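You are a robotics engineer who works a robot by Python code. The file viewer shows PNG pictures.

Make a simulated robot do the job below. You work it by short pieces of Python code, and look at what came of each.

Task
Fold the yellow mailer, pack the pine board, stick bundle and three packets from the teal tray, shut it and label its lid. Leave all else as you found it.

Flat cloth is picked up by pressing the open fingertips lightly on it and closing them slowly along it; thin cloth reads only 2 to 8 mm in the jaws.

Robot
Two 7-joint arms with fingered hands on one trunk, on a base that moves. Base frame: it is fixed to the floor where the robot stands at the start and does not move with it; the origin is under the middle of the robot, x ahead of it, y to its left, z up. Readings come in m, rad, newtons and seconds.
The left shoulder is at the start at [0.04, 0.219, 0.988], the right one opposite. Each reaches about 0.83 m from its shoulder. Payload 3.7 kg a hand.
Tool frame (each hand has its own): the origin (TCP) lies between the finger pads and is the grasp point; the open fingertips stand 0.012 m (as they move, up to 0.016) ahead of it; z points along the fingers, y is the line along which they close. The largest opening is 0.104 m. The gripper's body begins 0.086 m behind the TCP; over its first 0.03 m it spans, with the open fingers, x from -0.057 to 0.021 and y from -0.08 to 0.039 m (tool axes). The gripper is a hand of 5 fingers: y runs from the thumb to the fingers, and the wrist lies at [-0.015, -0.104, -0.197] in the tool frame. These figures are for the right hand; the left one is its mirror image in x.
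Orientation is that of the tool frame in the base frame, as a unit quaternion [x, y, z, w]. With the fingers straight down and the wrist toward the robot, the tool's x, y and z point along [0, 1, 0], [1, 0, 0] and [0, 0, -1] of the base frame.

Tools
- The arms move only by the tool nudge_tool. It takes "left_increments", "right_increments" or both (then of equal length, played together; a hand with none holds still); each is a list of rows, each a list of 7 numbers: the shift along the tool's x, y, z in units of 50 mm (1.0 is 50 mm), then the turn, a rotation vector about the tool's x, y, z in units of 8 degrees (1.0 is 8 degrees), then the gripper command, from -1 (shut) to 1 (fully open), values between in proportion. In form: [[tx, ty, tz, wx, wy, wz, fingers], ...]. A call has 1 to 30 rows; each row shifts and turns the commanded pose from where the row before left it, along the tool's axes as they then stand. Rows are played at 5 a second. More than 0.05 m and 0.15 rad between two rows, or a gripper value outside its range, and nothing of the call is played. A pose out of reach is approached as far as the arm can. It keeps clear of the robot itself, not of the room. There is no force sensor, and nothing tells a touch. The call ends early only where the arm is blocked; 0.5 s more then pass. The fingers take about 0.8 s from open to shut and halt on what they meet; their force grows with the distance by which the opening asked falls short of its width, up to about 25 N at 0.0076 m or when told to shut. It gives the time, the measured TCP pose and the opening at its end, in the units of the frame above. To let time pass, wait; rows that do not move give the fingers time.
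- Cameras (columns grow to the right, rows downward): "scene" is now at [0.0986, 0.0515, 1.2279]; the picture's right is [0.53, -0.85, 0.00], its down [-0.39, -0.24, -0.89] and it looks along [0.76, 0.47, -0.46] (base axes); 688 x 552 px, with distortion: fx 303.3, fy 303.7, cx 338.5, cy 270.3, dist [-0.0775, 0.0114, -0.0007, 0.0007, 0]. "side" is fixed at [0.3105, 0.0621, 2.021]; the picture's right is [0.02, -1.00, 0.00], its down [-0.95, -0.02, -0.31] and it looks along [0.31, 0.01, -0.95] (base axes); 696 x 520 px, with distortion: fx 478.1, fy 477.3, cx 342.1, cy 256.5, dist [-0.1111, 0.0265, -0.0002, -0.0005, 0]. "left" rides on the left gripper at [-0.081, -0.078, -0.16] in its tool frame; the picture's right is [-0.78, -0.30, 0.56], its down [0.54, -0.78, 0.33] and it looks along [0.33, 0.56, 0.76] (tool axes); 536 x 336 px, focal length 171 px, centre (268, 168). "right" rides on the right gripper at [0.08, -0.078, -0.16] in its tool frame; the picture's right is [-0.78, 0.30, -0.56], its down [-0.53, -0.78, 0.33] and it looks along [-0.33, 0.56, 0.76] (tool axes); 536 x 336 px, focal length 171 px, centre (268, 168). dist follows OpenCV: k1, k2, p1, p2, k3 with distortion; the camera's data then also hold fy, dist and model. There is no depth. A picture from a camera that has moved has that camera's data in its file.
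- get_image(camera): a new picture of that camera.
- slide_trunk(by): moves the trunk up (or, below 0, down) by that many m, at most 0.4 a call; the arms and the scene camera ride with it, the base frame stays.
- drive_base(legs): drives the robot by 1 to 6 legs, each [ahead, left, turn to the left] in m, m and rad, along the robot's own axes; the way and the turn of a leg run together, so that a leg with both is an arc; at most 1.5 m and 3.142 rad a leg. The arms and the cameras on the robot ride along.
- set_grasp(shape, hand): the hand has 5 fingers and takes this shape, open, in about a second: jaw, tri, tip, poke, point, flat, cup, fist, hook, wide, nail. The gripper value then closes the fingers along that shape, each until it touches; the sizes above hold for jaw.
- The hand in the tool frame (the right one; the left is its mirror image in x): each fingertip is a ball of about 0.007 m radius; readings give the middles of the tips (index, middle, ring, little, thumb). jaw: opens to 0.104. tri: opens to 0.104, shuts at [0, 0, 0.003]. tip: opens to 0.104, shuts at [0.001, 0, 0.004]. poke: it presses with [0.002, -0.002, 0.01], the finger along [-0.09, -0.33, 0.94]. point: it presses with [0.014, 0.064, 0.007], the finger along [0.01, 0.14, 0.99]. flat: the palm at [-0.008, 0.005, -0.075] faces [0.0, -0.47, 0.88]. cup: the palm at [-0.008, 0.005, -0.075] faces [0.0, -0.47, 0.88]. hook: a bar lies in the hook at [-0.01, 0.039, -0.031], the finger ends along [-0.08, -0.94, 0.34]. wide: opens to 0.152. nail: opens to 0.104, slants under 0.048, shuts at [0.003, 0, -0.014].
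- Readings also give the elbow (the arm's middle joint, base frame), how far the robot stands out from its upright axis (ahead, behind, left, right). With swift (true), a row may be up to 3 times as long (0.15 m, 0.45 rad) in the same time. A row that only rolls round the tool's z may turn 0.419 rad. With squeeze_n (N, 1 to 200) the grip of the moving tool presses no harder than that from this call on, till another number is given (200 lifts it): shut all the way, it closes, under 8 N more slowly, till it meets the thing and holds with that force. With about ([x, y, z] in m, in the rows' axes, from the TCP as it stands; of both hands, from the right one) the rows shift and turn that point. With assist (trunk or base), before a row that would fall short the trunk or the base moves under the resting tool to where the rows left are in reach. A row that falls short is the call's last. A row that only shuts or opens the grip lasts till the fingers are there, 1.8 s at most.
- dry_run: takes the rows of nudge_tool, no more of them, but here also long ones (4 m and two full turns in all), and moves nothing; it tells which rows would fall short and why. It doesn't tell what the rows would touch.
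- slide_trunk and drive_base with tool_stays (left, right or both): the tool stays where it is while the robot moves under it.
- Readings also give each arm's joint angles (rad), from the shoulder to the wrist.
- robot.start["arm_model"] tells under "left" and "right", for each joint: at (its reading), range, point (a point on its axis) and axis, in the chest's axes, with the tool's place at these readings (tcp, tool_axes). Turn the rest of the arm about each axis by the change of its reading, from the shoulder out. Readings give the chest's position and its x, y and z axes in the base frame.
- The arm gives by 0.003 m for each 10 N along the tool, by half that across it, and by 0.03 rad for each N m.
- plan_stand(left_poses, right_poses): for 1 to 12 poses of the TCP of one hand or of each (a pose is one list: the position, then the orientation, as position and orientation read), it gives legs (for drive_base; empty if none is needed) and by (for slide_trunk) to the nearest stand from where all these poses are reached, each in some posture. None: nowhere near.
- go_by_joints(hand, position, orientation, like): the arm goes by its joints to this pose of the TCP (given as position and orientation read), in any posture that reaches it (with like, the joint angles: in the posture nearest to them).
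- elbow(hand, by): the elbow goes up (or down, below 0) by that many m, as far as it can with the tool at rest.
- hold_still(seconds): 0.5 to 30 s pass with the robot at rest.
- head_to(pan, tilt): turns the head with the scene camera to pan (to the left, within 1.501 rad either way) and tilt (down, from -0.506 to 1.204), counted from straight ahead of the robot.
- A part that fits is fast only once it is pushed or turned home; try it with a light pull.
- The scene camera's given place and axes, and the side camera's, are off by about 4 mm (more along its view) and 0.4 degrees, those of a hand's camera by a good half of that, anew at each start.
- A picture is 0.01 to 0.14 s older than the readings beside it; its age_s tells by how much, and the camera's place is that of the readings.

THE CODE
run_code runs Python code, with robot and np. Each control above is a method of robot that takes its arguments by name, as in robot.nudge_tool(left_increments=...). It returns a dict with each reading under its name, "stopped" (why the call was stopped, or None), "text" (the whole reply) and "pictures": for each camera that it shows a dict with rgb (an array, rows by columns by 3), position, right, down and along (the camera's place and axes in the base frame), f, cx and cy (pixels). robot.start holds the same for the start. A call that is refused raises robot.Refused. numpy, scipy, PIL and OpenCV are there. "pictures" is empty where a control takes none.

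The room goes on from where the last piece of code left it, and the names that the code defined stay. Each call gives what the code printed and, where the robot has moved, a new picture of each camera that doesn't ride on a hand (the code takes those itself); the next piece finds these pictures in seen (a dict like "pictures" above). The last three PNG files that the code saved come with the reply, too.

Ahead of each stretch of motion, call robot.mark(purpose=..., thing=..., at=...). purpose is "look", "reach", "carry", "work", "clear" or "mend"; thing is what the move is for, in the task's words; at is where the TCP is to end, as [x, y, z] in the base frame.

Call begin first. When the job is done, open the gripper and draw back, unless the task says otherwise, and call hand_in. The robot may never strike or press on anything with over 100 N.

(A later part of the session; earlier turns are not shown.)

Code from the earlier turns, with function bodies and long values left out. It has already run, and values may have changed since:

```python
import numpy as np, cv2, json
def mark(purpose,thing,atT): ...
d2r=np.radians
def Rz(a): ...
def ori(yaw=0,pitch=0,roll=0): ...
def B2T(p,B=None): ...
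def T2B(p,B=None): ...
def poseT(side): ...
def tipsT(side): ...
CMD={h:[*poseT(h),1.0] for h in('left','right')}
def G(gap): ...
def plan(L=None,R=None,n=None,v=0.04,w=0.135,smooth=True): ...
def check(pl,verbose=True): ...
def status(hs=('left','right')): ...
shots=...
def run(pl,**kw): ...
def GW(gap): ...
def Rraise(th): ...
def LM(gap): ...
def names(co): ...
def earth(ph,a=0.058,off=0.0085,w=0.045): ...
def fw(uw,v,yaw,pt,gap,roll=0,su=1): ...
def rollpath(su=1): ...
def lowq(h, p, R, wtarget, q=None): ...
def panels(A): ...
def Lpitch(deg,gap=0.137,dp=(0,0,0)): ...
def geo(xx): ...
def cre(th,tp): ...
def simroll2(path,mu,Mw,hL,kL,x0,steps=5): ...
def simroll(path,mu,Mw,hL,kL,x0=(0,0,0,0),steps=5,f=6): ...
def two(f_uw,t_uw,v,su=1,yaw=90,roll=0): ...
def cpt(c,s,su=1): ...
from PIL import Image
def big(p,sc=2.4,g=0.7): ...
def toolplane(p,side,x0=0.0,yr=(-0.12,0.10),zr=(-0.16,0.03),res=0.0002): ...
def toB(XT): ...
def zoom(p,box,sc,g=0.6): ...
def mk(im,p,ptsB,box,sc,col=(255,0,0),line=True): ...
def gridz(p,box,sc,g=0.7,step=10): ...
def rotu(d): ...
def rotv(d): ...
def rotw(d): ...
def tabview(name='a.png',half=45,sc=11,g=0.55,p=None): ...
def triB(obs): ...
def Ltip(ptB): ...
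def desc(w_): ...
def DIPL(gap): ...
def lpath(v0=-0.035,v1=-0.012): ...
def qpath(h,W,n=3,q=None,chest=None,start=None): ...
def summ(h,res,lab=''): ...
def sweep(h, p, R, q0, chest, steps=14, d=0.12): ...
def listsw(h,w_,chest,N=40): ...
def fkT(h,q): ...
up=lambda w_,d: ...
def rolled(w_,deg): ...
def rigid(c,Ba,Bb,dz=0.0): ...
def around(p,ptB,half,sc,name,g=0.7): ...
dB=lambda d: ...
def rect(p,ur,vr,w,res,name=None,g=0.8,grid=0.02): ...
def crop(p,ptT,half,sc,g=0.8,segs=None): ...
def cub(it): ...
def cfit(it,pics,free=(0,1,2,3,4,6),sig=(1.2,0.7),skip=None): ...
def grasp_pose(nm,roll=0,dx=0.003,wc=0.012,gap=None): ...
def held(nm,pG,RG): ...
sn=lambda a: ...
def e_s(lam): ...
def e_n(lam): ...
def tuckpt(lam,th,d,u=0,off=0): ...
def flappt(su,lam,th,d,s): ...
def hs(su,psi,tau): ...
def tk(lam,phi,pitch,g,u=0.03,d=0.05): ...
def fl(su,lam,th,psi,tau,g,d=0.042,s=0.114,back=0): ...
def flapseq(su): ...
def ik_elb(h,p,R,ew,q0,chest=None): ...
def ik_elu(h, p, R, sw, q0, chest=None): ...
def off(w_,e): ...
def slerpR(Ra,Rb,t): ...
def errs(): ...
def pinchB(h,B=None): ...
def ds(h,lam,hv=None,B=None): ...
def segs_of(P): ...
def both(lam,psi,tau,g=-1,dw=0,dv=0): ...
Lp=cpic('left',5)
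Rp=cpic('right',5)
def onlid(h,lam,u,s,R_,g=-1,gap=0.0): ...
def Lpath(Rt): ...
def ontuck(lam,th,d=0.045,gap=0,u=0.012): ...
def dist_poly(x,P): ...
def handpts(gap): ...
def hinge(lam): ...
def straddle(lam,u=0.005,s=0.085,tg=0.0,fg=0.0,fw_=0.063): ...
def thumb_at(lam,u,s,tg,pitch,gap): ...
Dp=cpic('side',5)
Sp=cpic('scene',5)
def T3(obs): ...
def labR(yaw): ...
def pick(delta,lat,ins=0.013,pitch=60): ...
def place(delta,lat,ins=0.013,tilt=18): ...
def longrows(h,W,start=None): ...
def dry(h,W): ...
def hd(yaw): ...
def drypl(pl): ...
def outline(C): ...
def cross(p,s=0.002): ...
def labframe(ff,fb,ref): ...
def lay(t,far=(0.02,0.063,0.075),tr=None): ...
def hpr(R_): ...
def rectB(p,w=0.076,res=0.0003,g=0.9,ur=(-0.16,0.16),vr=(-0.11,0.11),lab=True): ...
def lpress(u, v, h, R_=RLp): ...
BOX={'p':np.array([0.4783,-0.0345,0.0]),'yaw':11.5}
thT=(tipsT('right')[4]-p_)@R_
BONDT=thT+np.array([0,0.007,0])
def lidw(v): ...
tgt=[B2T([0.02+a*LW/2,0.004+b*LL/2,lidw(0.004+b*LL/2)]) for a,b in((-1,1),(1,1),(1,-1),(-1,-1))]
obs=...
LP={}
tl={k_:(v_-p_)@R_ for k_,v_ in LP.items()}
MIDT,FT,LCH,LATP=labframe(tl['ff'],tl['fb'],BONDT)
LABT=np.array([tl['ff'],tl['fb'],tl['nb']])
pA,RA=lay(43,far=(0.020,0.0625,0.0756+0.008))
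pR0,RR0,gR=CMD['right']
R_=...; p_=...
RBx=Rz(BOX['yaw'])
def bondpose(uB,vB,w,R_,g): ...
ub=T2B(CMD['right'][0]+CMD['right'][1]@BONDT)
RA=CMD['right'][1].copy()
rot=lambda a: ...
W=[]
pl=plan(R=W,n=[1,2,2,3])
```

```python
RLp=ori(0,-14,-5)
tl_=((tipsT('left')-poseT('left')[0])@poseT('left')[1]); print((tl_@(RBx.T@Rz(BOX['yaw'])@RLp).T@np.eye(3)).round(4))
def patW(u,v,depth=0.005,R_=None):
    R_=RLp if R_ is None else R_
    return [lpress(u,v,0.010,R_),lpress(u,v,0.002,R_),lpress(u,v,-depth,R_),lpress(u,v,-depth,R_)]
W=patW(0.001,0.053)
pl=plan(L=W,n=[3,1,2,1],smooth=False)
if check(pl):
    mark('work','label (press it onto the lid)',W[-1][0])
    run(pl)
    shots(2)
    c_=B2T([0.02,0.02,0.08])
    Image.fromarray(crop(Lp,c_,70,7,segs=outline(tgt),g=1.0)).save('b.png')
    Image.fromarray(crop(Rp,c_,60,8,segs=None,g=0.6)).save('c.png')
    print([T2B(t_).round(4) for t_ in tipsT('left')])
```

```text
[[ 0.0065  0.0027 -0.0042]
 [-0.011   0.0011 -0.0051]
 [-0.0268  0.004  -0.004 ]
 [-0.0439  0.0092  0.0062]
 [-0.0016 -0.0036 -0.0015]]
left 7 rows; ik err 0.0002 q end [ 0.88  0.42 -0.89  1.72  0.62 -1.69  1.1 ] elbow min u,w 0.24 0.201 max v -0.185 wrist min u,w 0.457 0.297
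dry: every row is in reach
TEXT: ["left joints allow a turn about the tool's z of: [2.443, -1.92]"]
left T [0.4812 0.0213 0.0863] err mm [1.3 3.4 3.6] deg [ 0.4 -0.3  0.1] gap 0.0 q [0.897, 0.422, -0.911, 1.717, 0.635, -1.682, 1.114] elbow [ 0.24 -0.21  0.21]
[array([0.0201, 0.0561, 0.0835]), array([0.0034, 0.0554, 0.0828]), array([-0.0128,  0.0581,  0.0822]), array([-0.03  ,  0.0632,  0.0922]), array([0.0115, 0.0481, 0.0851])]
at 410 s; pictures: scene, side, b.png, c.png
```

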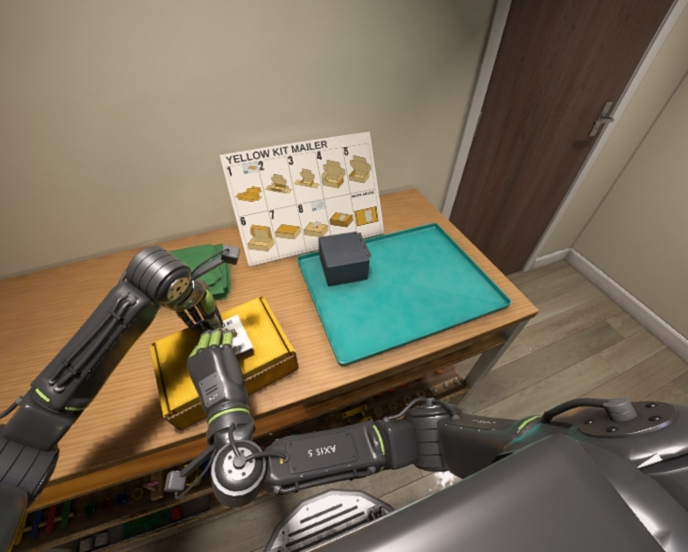

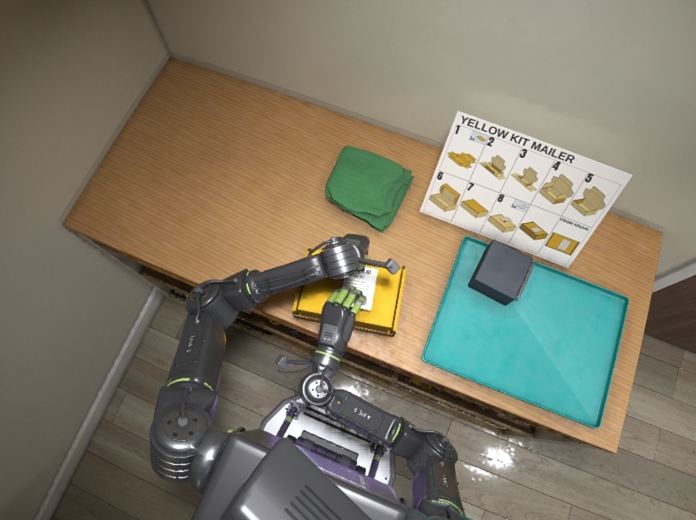

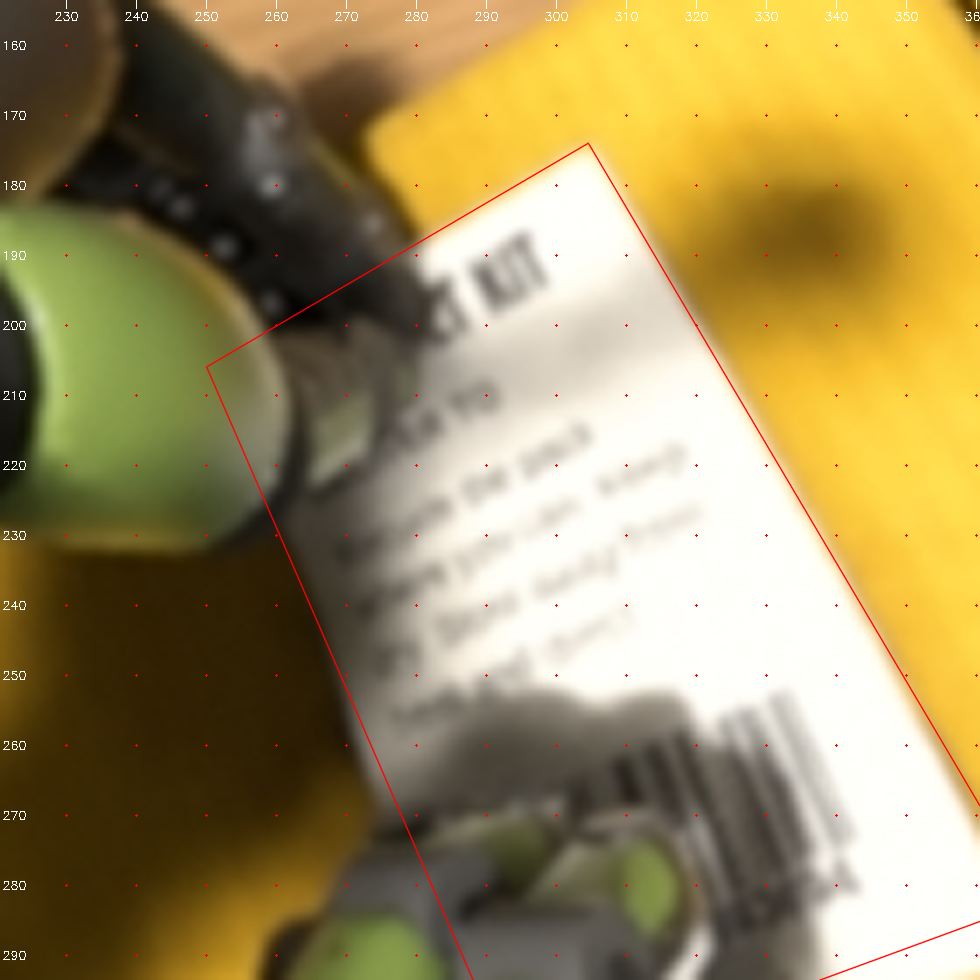

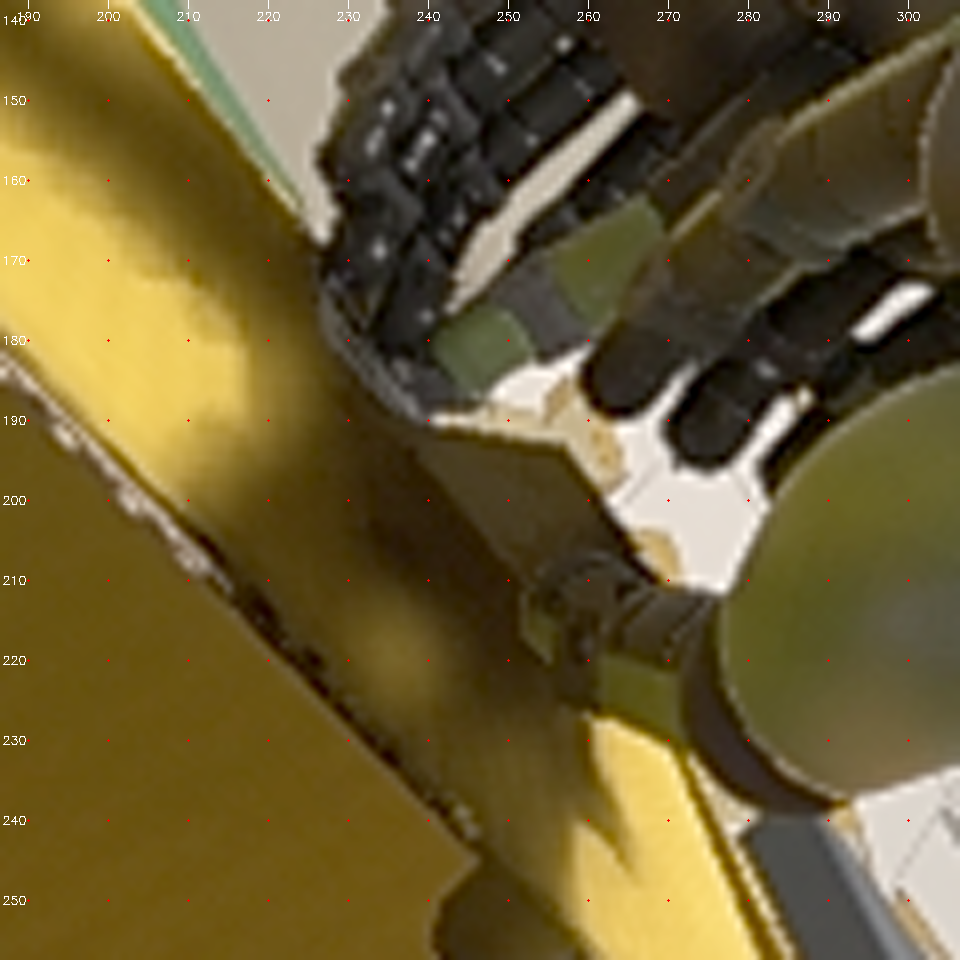

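```python
def patseq(start,pts,depth=0.005,R_=None):
    R_=RLp if R_ is None else R_
    W=[];n=[];prev=start
    for u,v in pts:
        W+=[lpress(prev[0],prev[1],0.008,R_),lpress(u,v,0.008,R_),lpress(u,v,-depth,R_),lpress(u,v,-depth,R_)];n+=[1,2 if np.hypot(u-prev[0],v-prev[1])>0.025 else 1,2,1];prev=(u,v)
    return W,n
W,n_=patseq((0.001,0.053),[(0.032,0.051),(0.032,0.032),(0.001,0.032)])
pl=plan(L=W,n=n_,smooth=False)
if check(pl):
    run(pl)
    shots(2)
    c_=B2T([0.02,0.01,0.08])
    Image.fromarray(crop(Sp,c_,50,9,segs=outline(tgt),g=1.0)).save('a.png')
    Image.fromarray(crop(Lp,c_,80,6,segs=outline(tgt),g=1.0)).save('b.png')
    Image.fromarray(crop(Rp,c_,60,8,segs=None,g=0.6)).save('c.png')
    print([T2B(t_).round(4) for t_ in tipsT('left')])
```

```text
left 17 rows; ik err 0.0002 q end [ 0.86  0.44 -0.92  1.8   0.63 -1.71  1.16] elbow min u,w 0.233 0.2 max v -0.197 wrist min u,w 0.457 0.297
dry: every row is in reach
TEXT: ["left joints allow a turn about the tool's z of: [2.793, -2.269]"]
left T [ 0.4851 -0.003   0.0869] err mm [ 1.1 -0.3  4.8] deg [ 0.4 -0.3 -0.2] gap 0.0 q [0.867, 0.44, -0.915, 1.81, 0.63, -1.724, 1.161] elbow [ 0.23 -0.22  0.2 ]
[array([0.0191, 0.0316, 0.0841]), array([0.0019, 0.0316, 0.0822]), array([-0.0138,  0.0337,  0.0828]), array([-0.031 ,  0.0388,  0.0928]), array([0.0106, 0.0247, 0.0861])]
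at 414 s; pictures: scene, side, a.png, b.png, c.png
```

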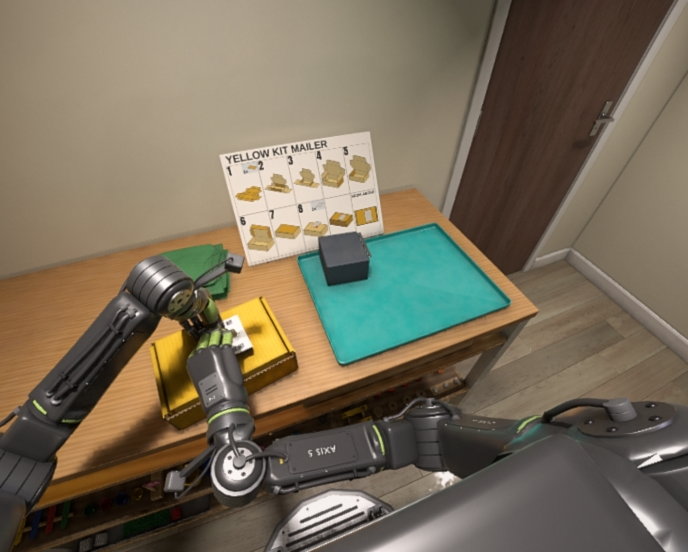

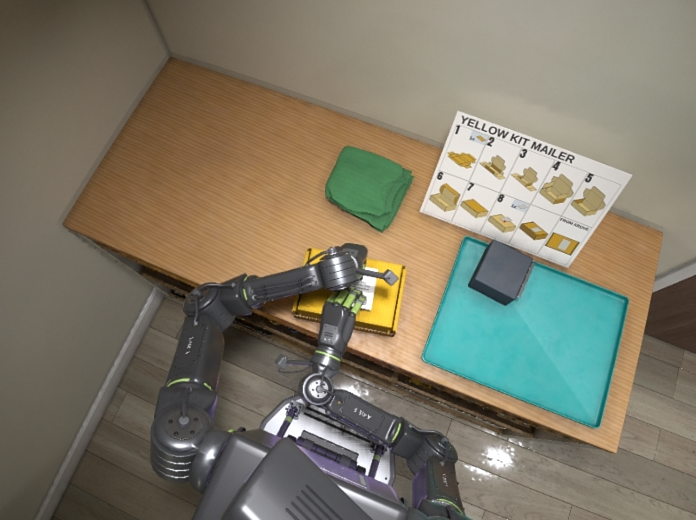

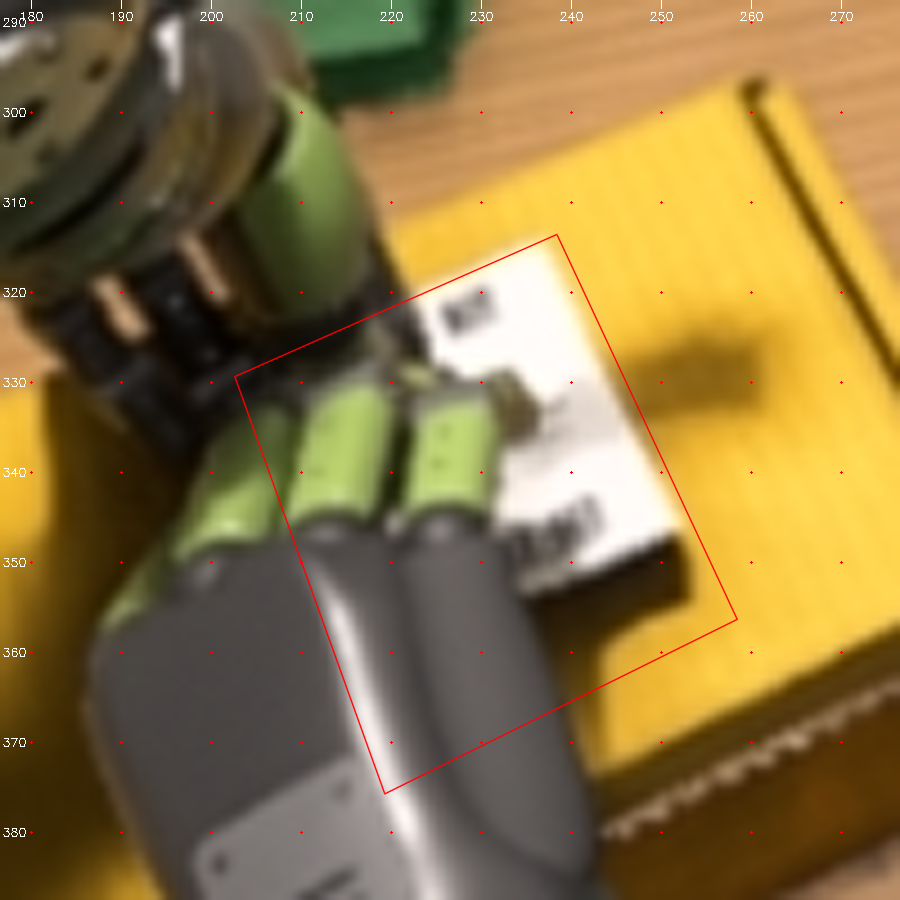

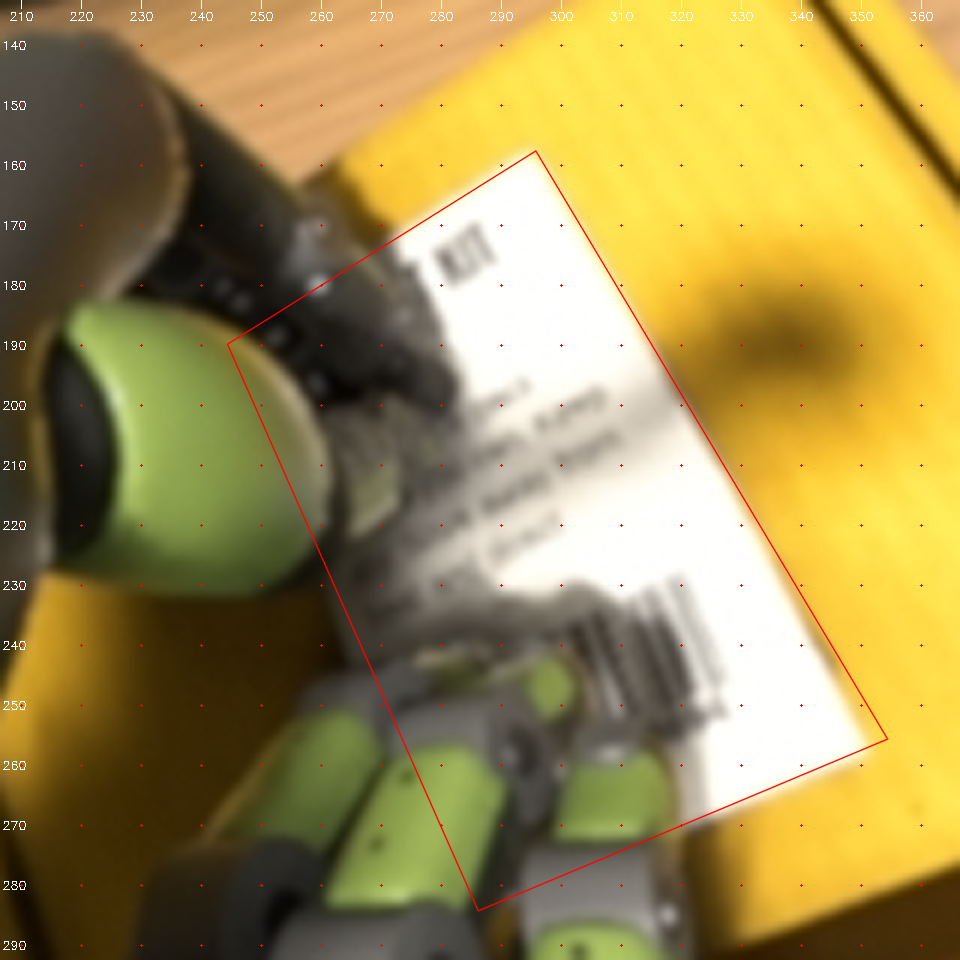

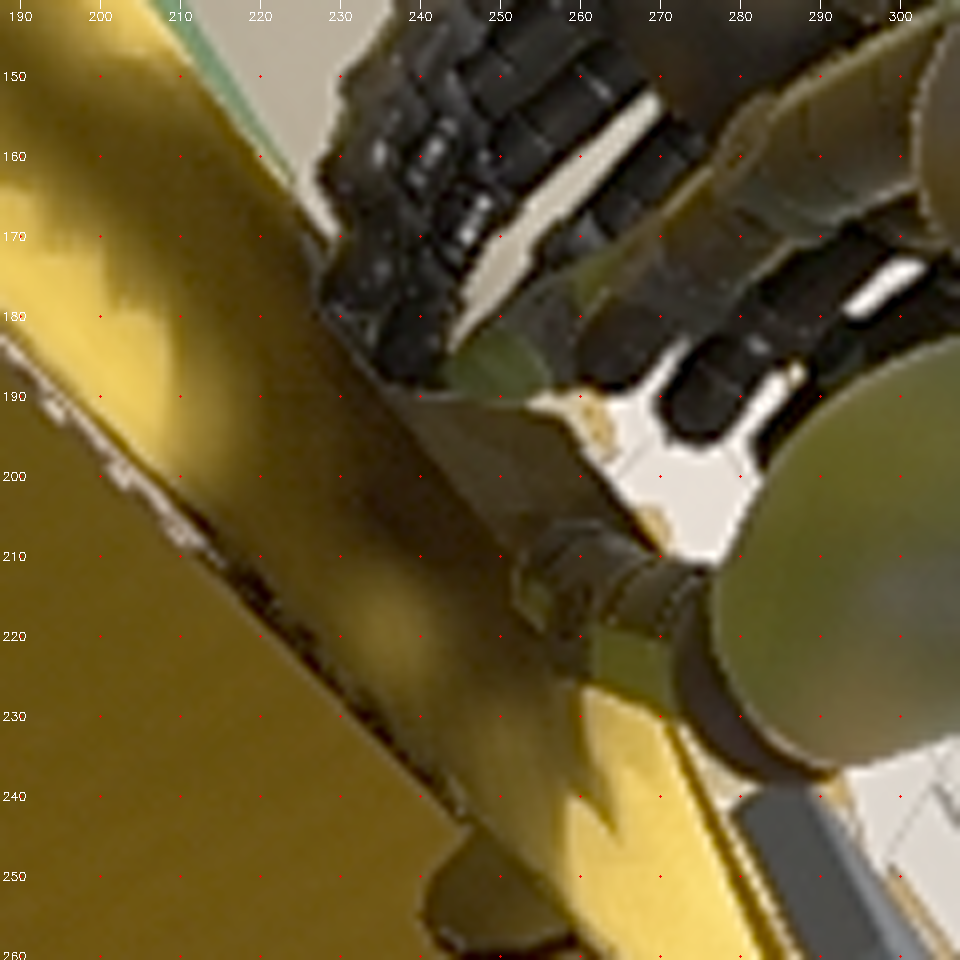

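```python
def handT(h,p,R,gap):
    s=np.array([-1,1,1]) if h=='left' else np.ones(3)
    pts=handpts(gap)+[(np.array([-0.011,gap/2+0.007+0.024,-0.033]),.009),(np.array([-0.028,gap/2+0.007+0.022,-0.033]),.009),(np.array([-0.011,0.036,-0.075]),.012),(np.array([0.01,0.034,-0.075]),.012)]
    return [(p+R@(q*s),r) for q,r in pts]
def clear2(pl_,Rl_,gl,pr_,Rr_,gr):
    return min(np.linalg.norm(a-b)-ra-rb for a,ra in handT('left',pl_,Rl_,gl) for b,rb in handT('right',pr_,Rr_,gr))
ub=T2B(CMD['right'][0]+CMD['right'][1]@BONDT); print(ub)
W=[bondpose(ub[0],ub[1]-0.002,ub[2]-0.006,rot(17),gR),bondpose(ub[0],ub[1]-0.008,ub[2]-0.010,rot(24),gR)]
for w_ in W:
    print(hpr(w_[1]),'thumb',T2B(w_[0]+w_[1]@thT).round(4),'clear',round(clear2(*poseT('left'),0,w_[0],w_[1],0.024),4))
pl=plan(R=W,n=[2,3])
if check(pl):
    mark('work','label (peel the thumb off it)',W[-1][0])
    run(pl)
    shots(2)
    c_=B2T([0.02,0.0,0.08])
    Image.fromarray(crop(Sp,c_,50,9,segs=outline(tgt),g=1.0)).save('a.png')
    Image.fromarray(crop(Lp,c_,80,6,segs=outline(tgt),g=1.0)).save('b.png')
    Image.fromarray(crop(Rp,c_,60,8,segs=None,g=0.5)).save('c.png')
    print([T2B(t_).round(4) for t_ in tipsT('right')]); status(['left'])
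```

```text
[ 0.00855404 -0.03533386  0.09523243]
[-16.   46.2 -22.1] thumb [ 0.0099 -0.0427  0.0849] clear 0.0096
[-19.7  40.1 -22.5] thumb [ 0.0099 -0.0492  0.0816] clear 0.011
right 5 rows; ik err 0.0001 q end [ 0.41 -0.02 -1.26  1.88 -0.79 -1.52  0.7 ] elbow min u,w 0.769 0.093 max v -0.316 wrist min u,w 0.498 0.153
dry: every row is in reach
TEXT: ["right joints allow a turn about the tool's z of: [0.349, -1.92]"]
right T [ 0.4906 -0.0669  0.092 ] err mm [ 0.3  0.5 -1.2] deg [ 0.2  0.3 -0.1] gap 0.0202 q [0.405, -0.012, -1.255, 1.881, -0.796, -1.515, 0.703] elbow [ 0.77 -0.32  0.09]
[array([-0.0012, -0.0171,  0.0956]), array([ 0.0143, -0.0182,  0.1024]), array([ 0.0277, -0.0202,  0.1106]), array([ 0.0369, -0.0265,  0.1273]), array([ 0.0109, -0.0478,  0.0807])]
left T [ 0.4851 -0.0029  0.0868] err mm [ 1.  -0.2  4.7] deg [ 0.4 -0.3 -0. ] gap 0.0 q [0.867, 0.44, -0.915, 1.81, 0.628, -1.724, 1.161] elbow [ 0.23 -0.22  0.2 ]
at 415 s; pictures: scene, side, a.png, b.png, c.png
```

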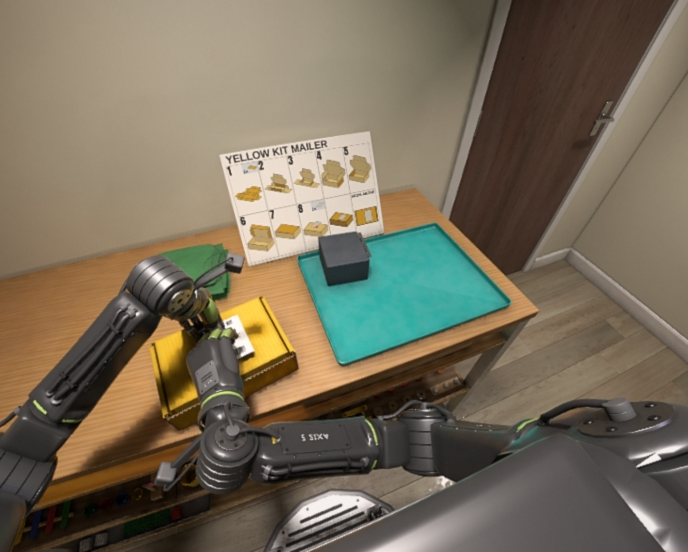

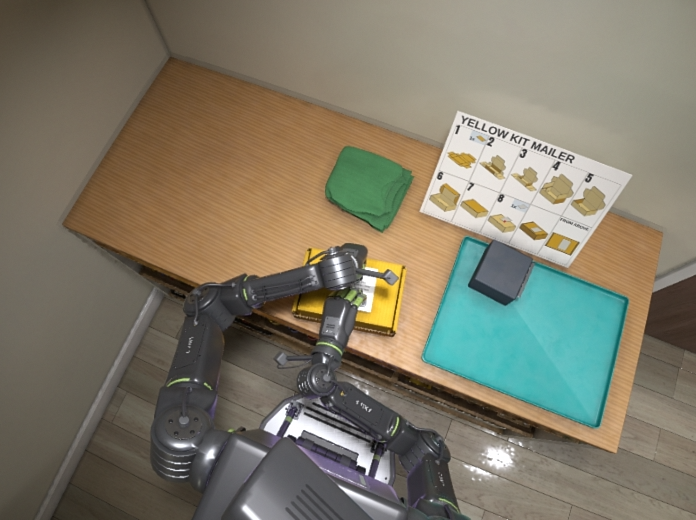

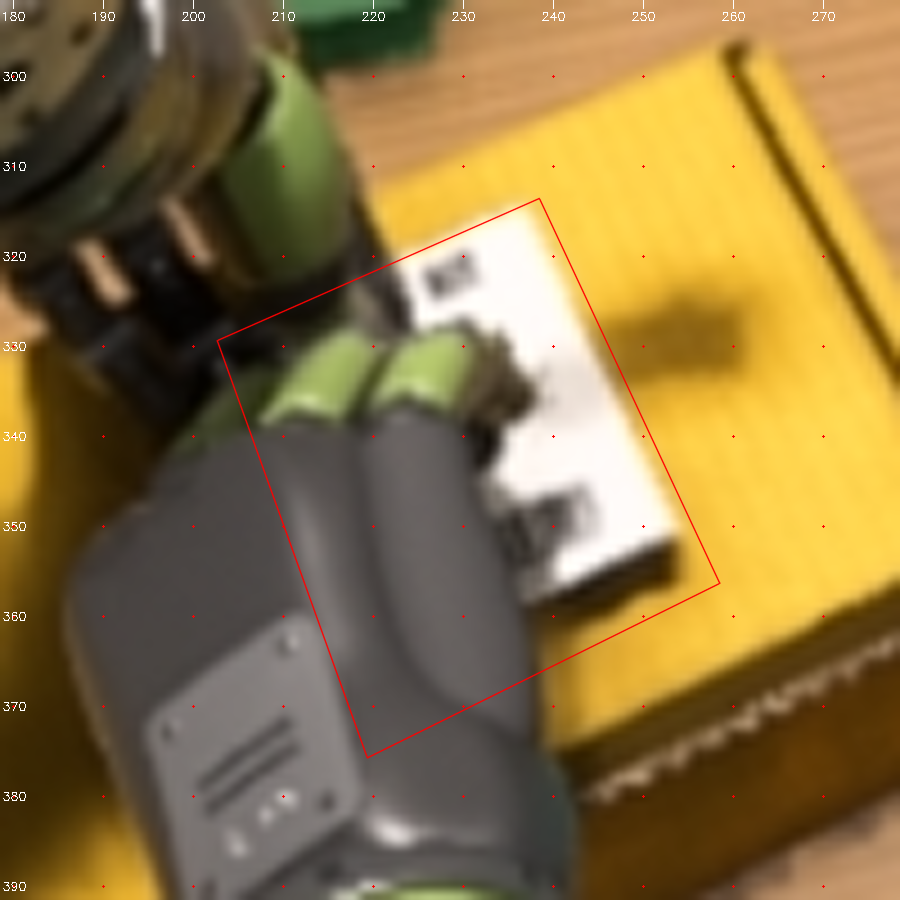

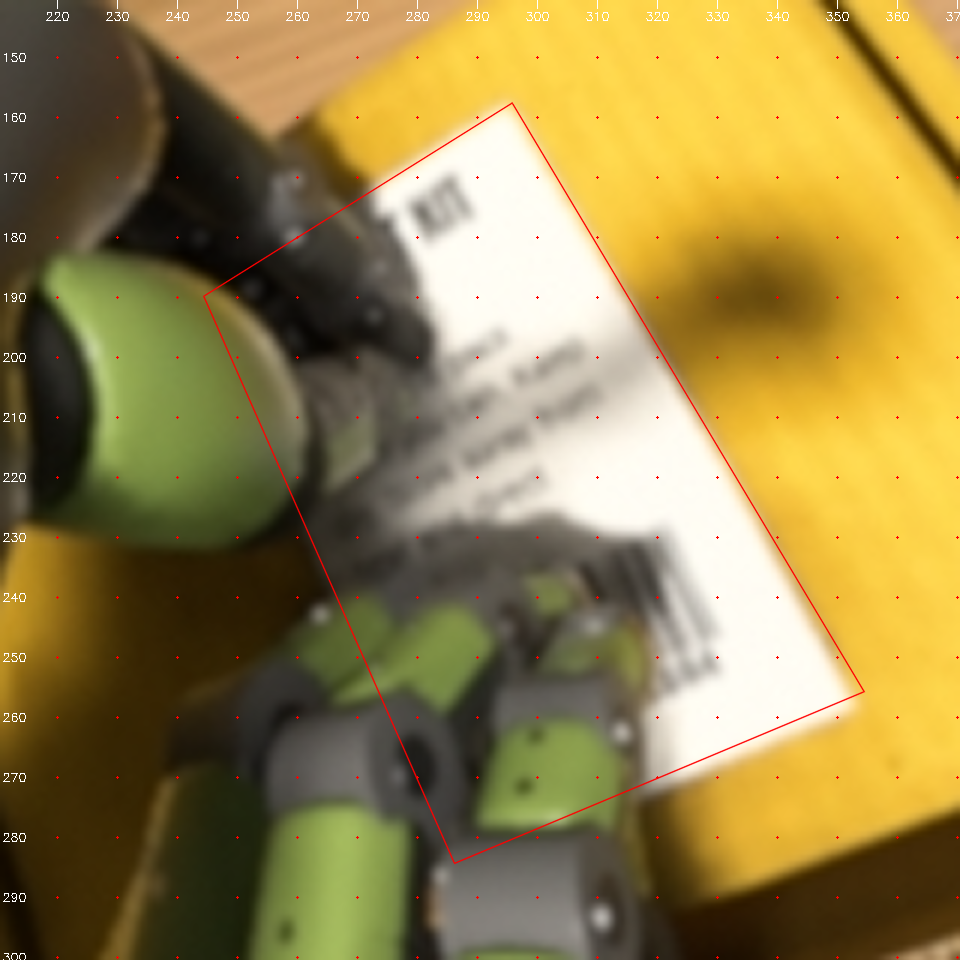

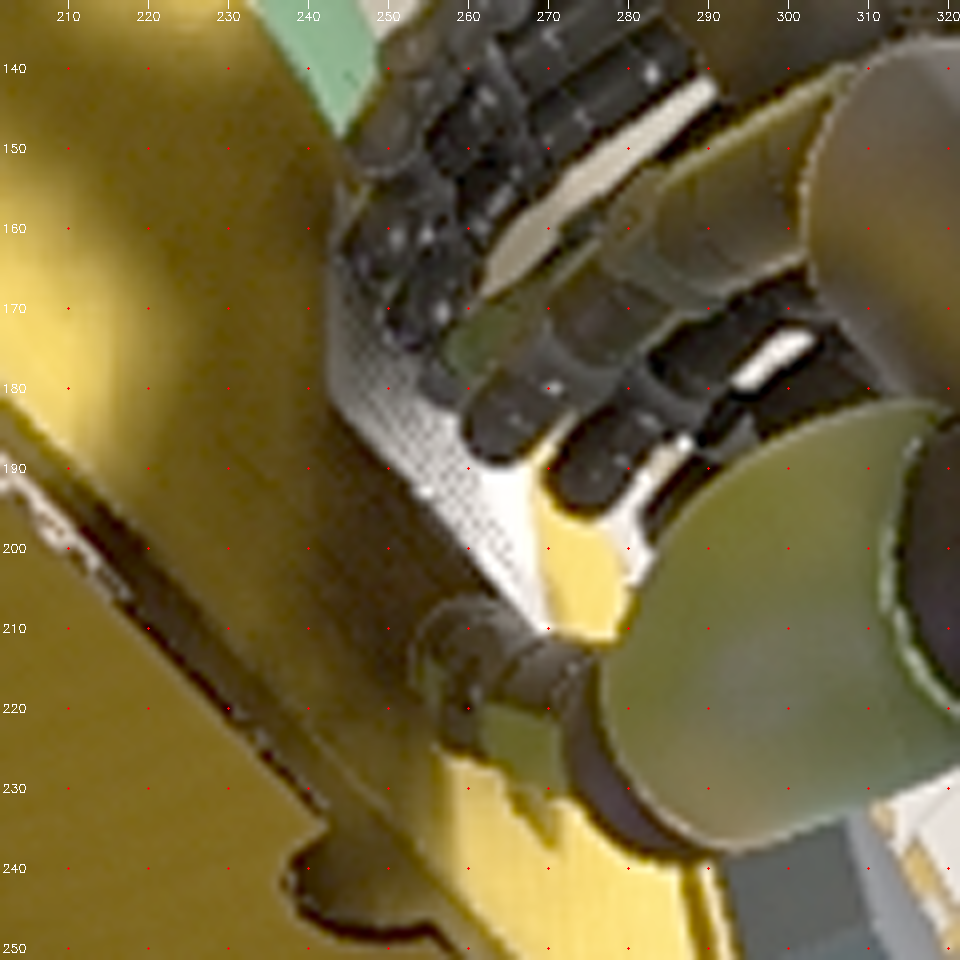

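```python
W=[bondpose(ub[0],ub[1]-0.021,ub[2]-0.009,rot(24),gR)]
pl=plan(R=W,n=[3])
if check(pl):
    run(pl)
    shots(2)
    c_=B2T([0.02,0.0,0.08])
    Image.fromarray(crop(Sp,c_,50,9,segs=outline(tgt),g=1.0)).save('a.png')
    Image.fromarray(crop(Lp,c_,80,6,segs=outline(tgt),g=1.0)).save('b.png')
    Image.fromarray(crop(Rp,c_,60,8,segs=None,g=0.5)).save('c.png')
    print([T2B(t_).round(4) for t_ in tipsT('right')]); status(['left'])
```

```text
right 3 rows; ik err 0.0002 q end [ 0.38 -0.01 -1.28  1.91 -0.82 -1.54  0.69] elbow min u,w 0.768 0.09 max v -0.318 wrist min u,w 0.498 0.196
dry: every row is in reach
TEXT: ["right joints allow a turn about the tool's z of: [0.349, -2.094]"]
right T [ 0.4937 -0.0798  0.0935] err mm [ 0.8  0.3 -0.7] deg [ 0.3  0.2 -0. ] gap 0.0189 q [0.384, -0.003, -1.274, 1.916, -0.82, -1.538, 0.695] elbow [ 0.77 -0.32  0.09]
[array([-0.0008, -0.0304,  0.0971]), array([ 0.0147, -0.0314,  0.104 ]), array([ 0.0281, -0.0334,  0.1121]), array([ 0.0372, -0.0397,  0.1288]), array([ 0.01  , -0.0607,  0.0819])]
left T [ 0.4851 -0.0029  0.0868] err mm [ 1.  -0.2  4.7] deg [ 0.4 -0.3 -0. ] gap 0.0 q [0.867, 0.438, -0.915, 1.81, 0.628, -1.724, 1.161] elbow [ 0.23 -0.22  0.2 ]
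at 416 s; pictures: scene, side, a.png, b.png, c.png
```

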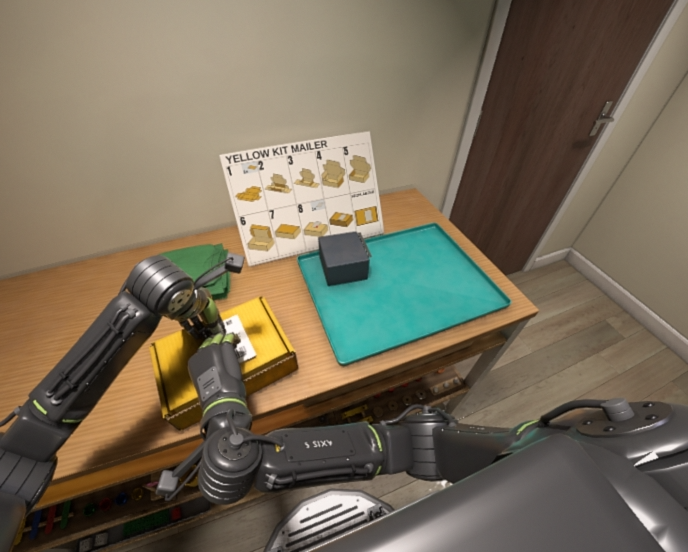

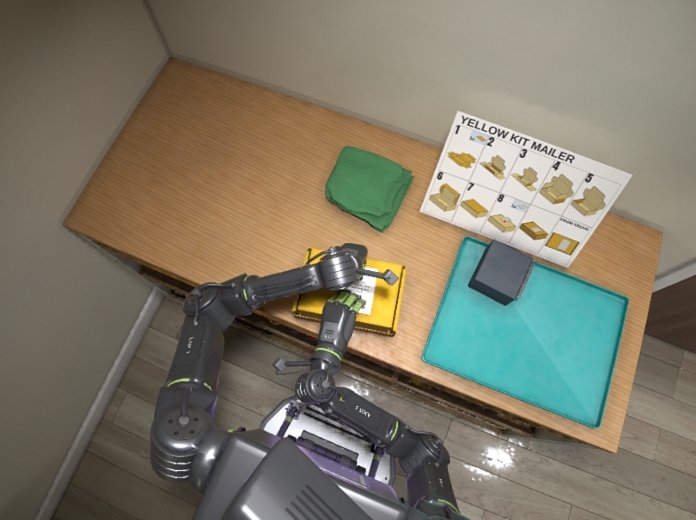

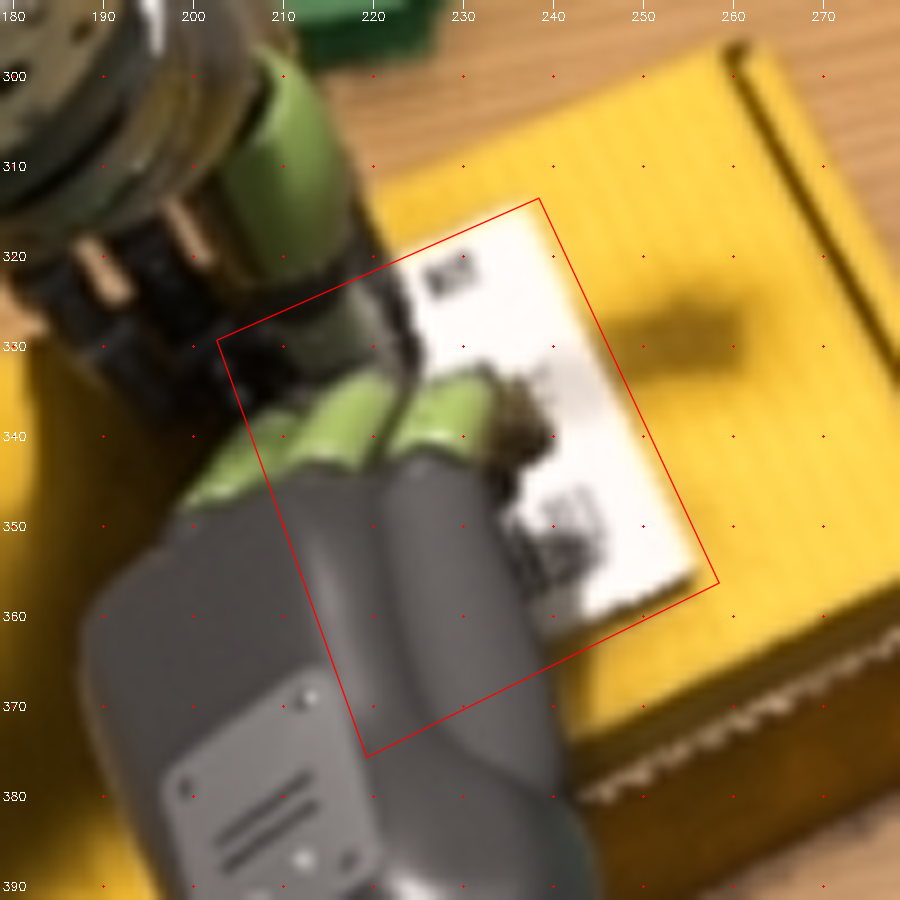

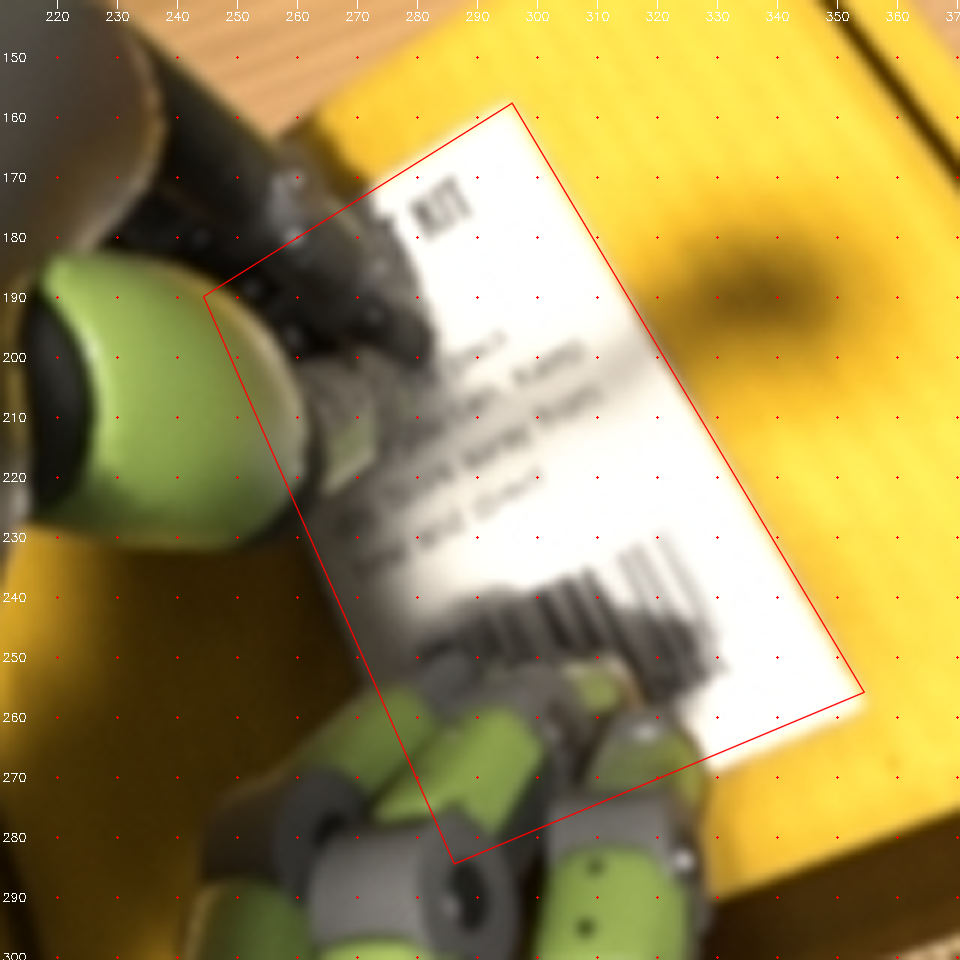

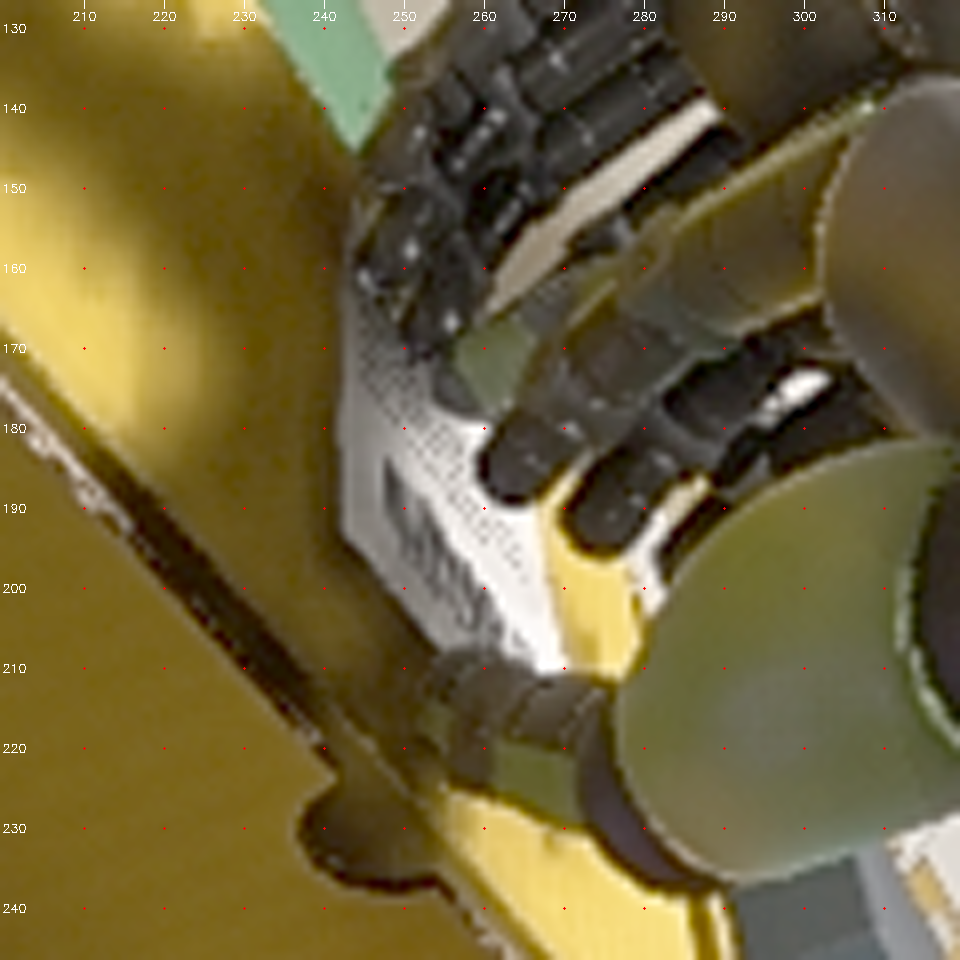

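```python
Rrest=(np.array([0.66,-0.105,0.135]),ori(24,48),G(0.06))
W=[bondpose(ub[0]+0.001,ub[1]-0.032,ub[2]-0.002,rot(24),gR),(np.array([0.545,-0.115,0.135]),slerpR(rot(24),Rrest[1],0.4),G(0.03)),Rrest]
pl=plan(R=W,n=[2,3,4])
print([T2B(p+R@thT).round(3).tolist() for p,R in zip(pl['right']['P'],pl['right']['R'])])
if check(pl):
    mark('clear','label',Rrest[0])
    run(pl)
    shots(2)
    c_=B2T([0.02,0.0,0.08])
    Image.fromarray(crop(Sp,c_,50,9,segs=outline(tgt),g=1.0)).save('a.png')
    Image.fromarray(crop(Lp,c_,80,6,segs=outline(tgt),g=1.0)).save('b.png')
    Image.fromarray(crop(Rp,c_,50,10,segs=None,g=0.6)).save('c.png')
```

```text
[[0.01, -0.062, 0.083], [0.01, -0.067, 0.085], [0.011, -0.073, 0.09], [0.018, -0.083, 0.1], [0.034, -0.097, 0.115], [0.054, -0.105, 0.122], [0.076, -0.109, 0.121], [0.102, -0.113, 0.12], [0.132, -0.115, 0.12], [0.167, -0.116, 0.119]]
right 9 rows; ik err 0.0002 q end [ 0.19  0.93 -1.04  2.44 -0.79 -0.84  1.38] elbow min u,w 0.77 0.085 max v -0.325 wrist min u,w 0.501 0.189
dry: every row is in reach
TEXT: ["right joints allow a turn about the tool's z of: [1.745, -1.745]"]
right T [ 0.6581 -0.1023  0.135 ] err mm [-1.9  2.7  0. ] deg [-0.1 -0.  -0.1] gap 0.0585 q [0.187, 0.915, -1.021, 2.436, -0.764, -0.833, 1.368] elbow [ 1.03 -0.4   0.18]
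at 419 s; pictures: scene, side, a.png, b.png, c.png
```

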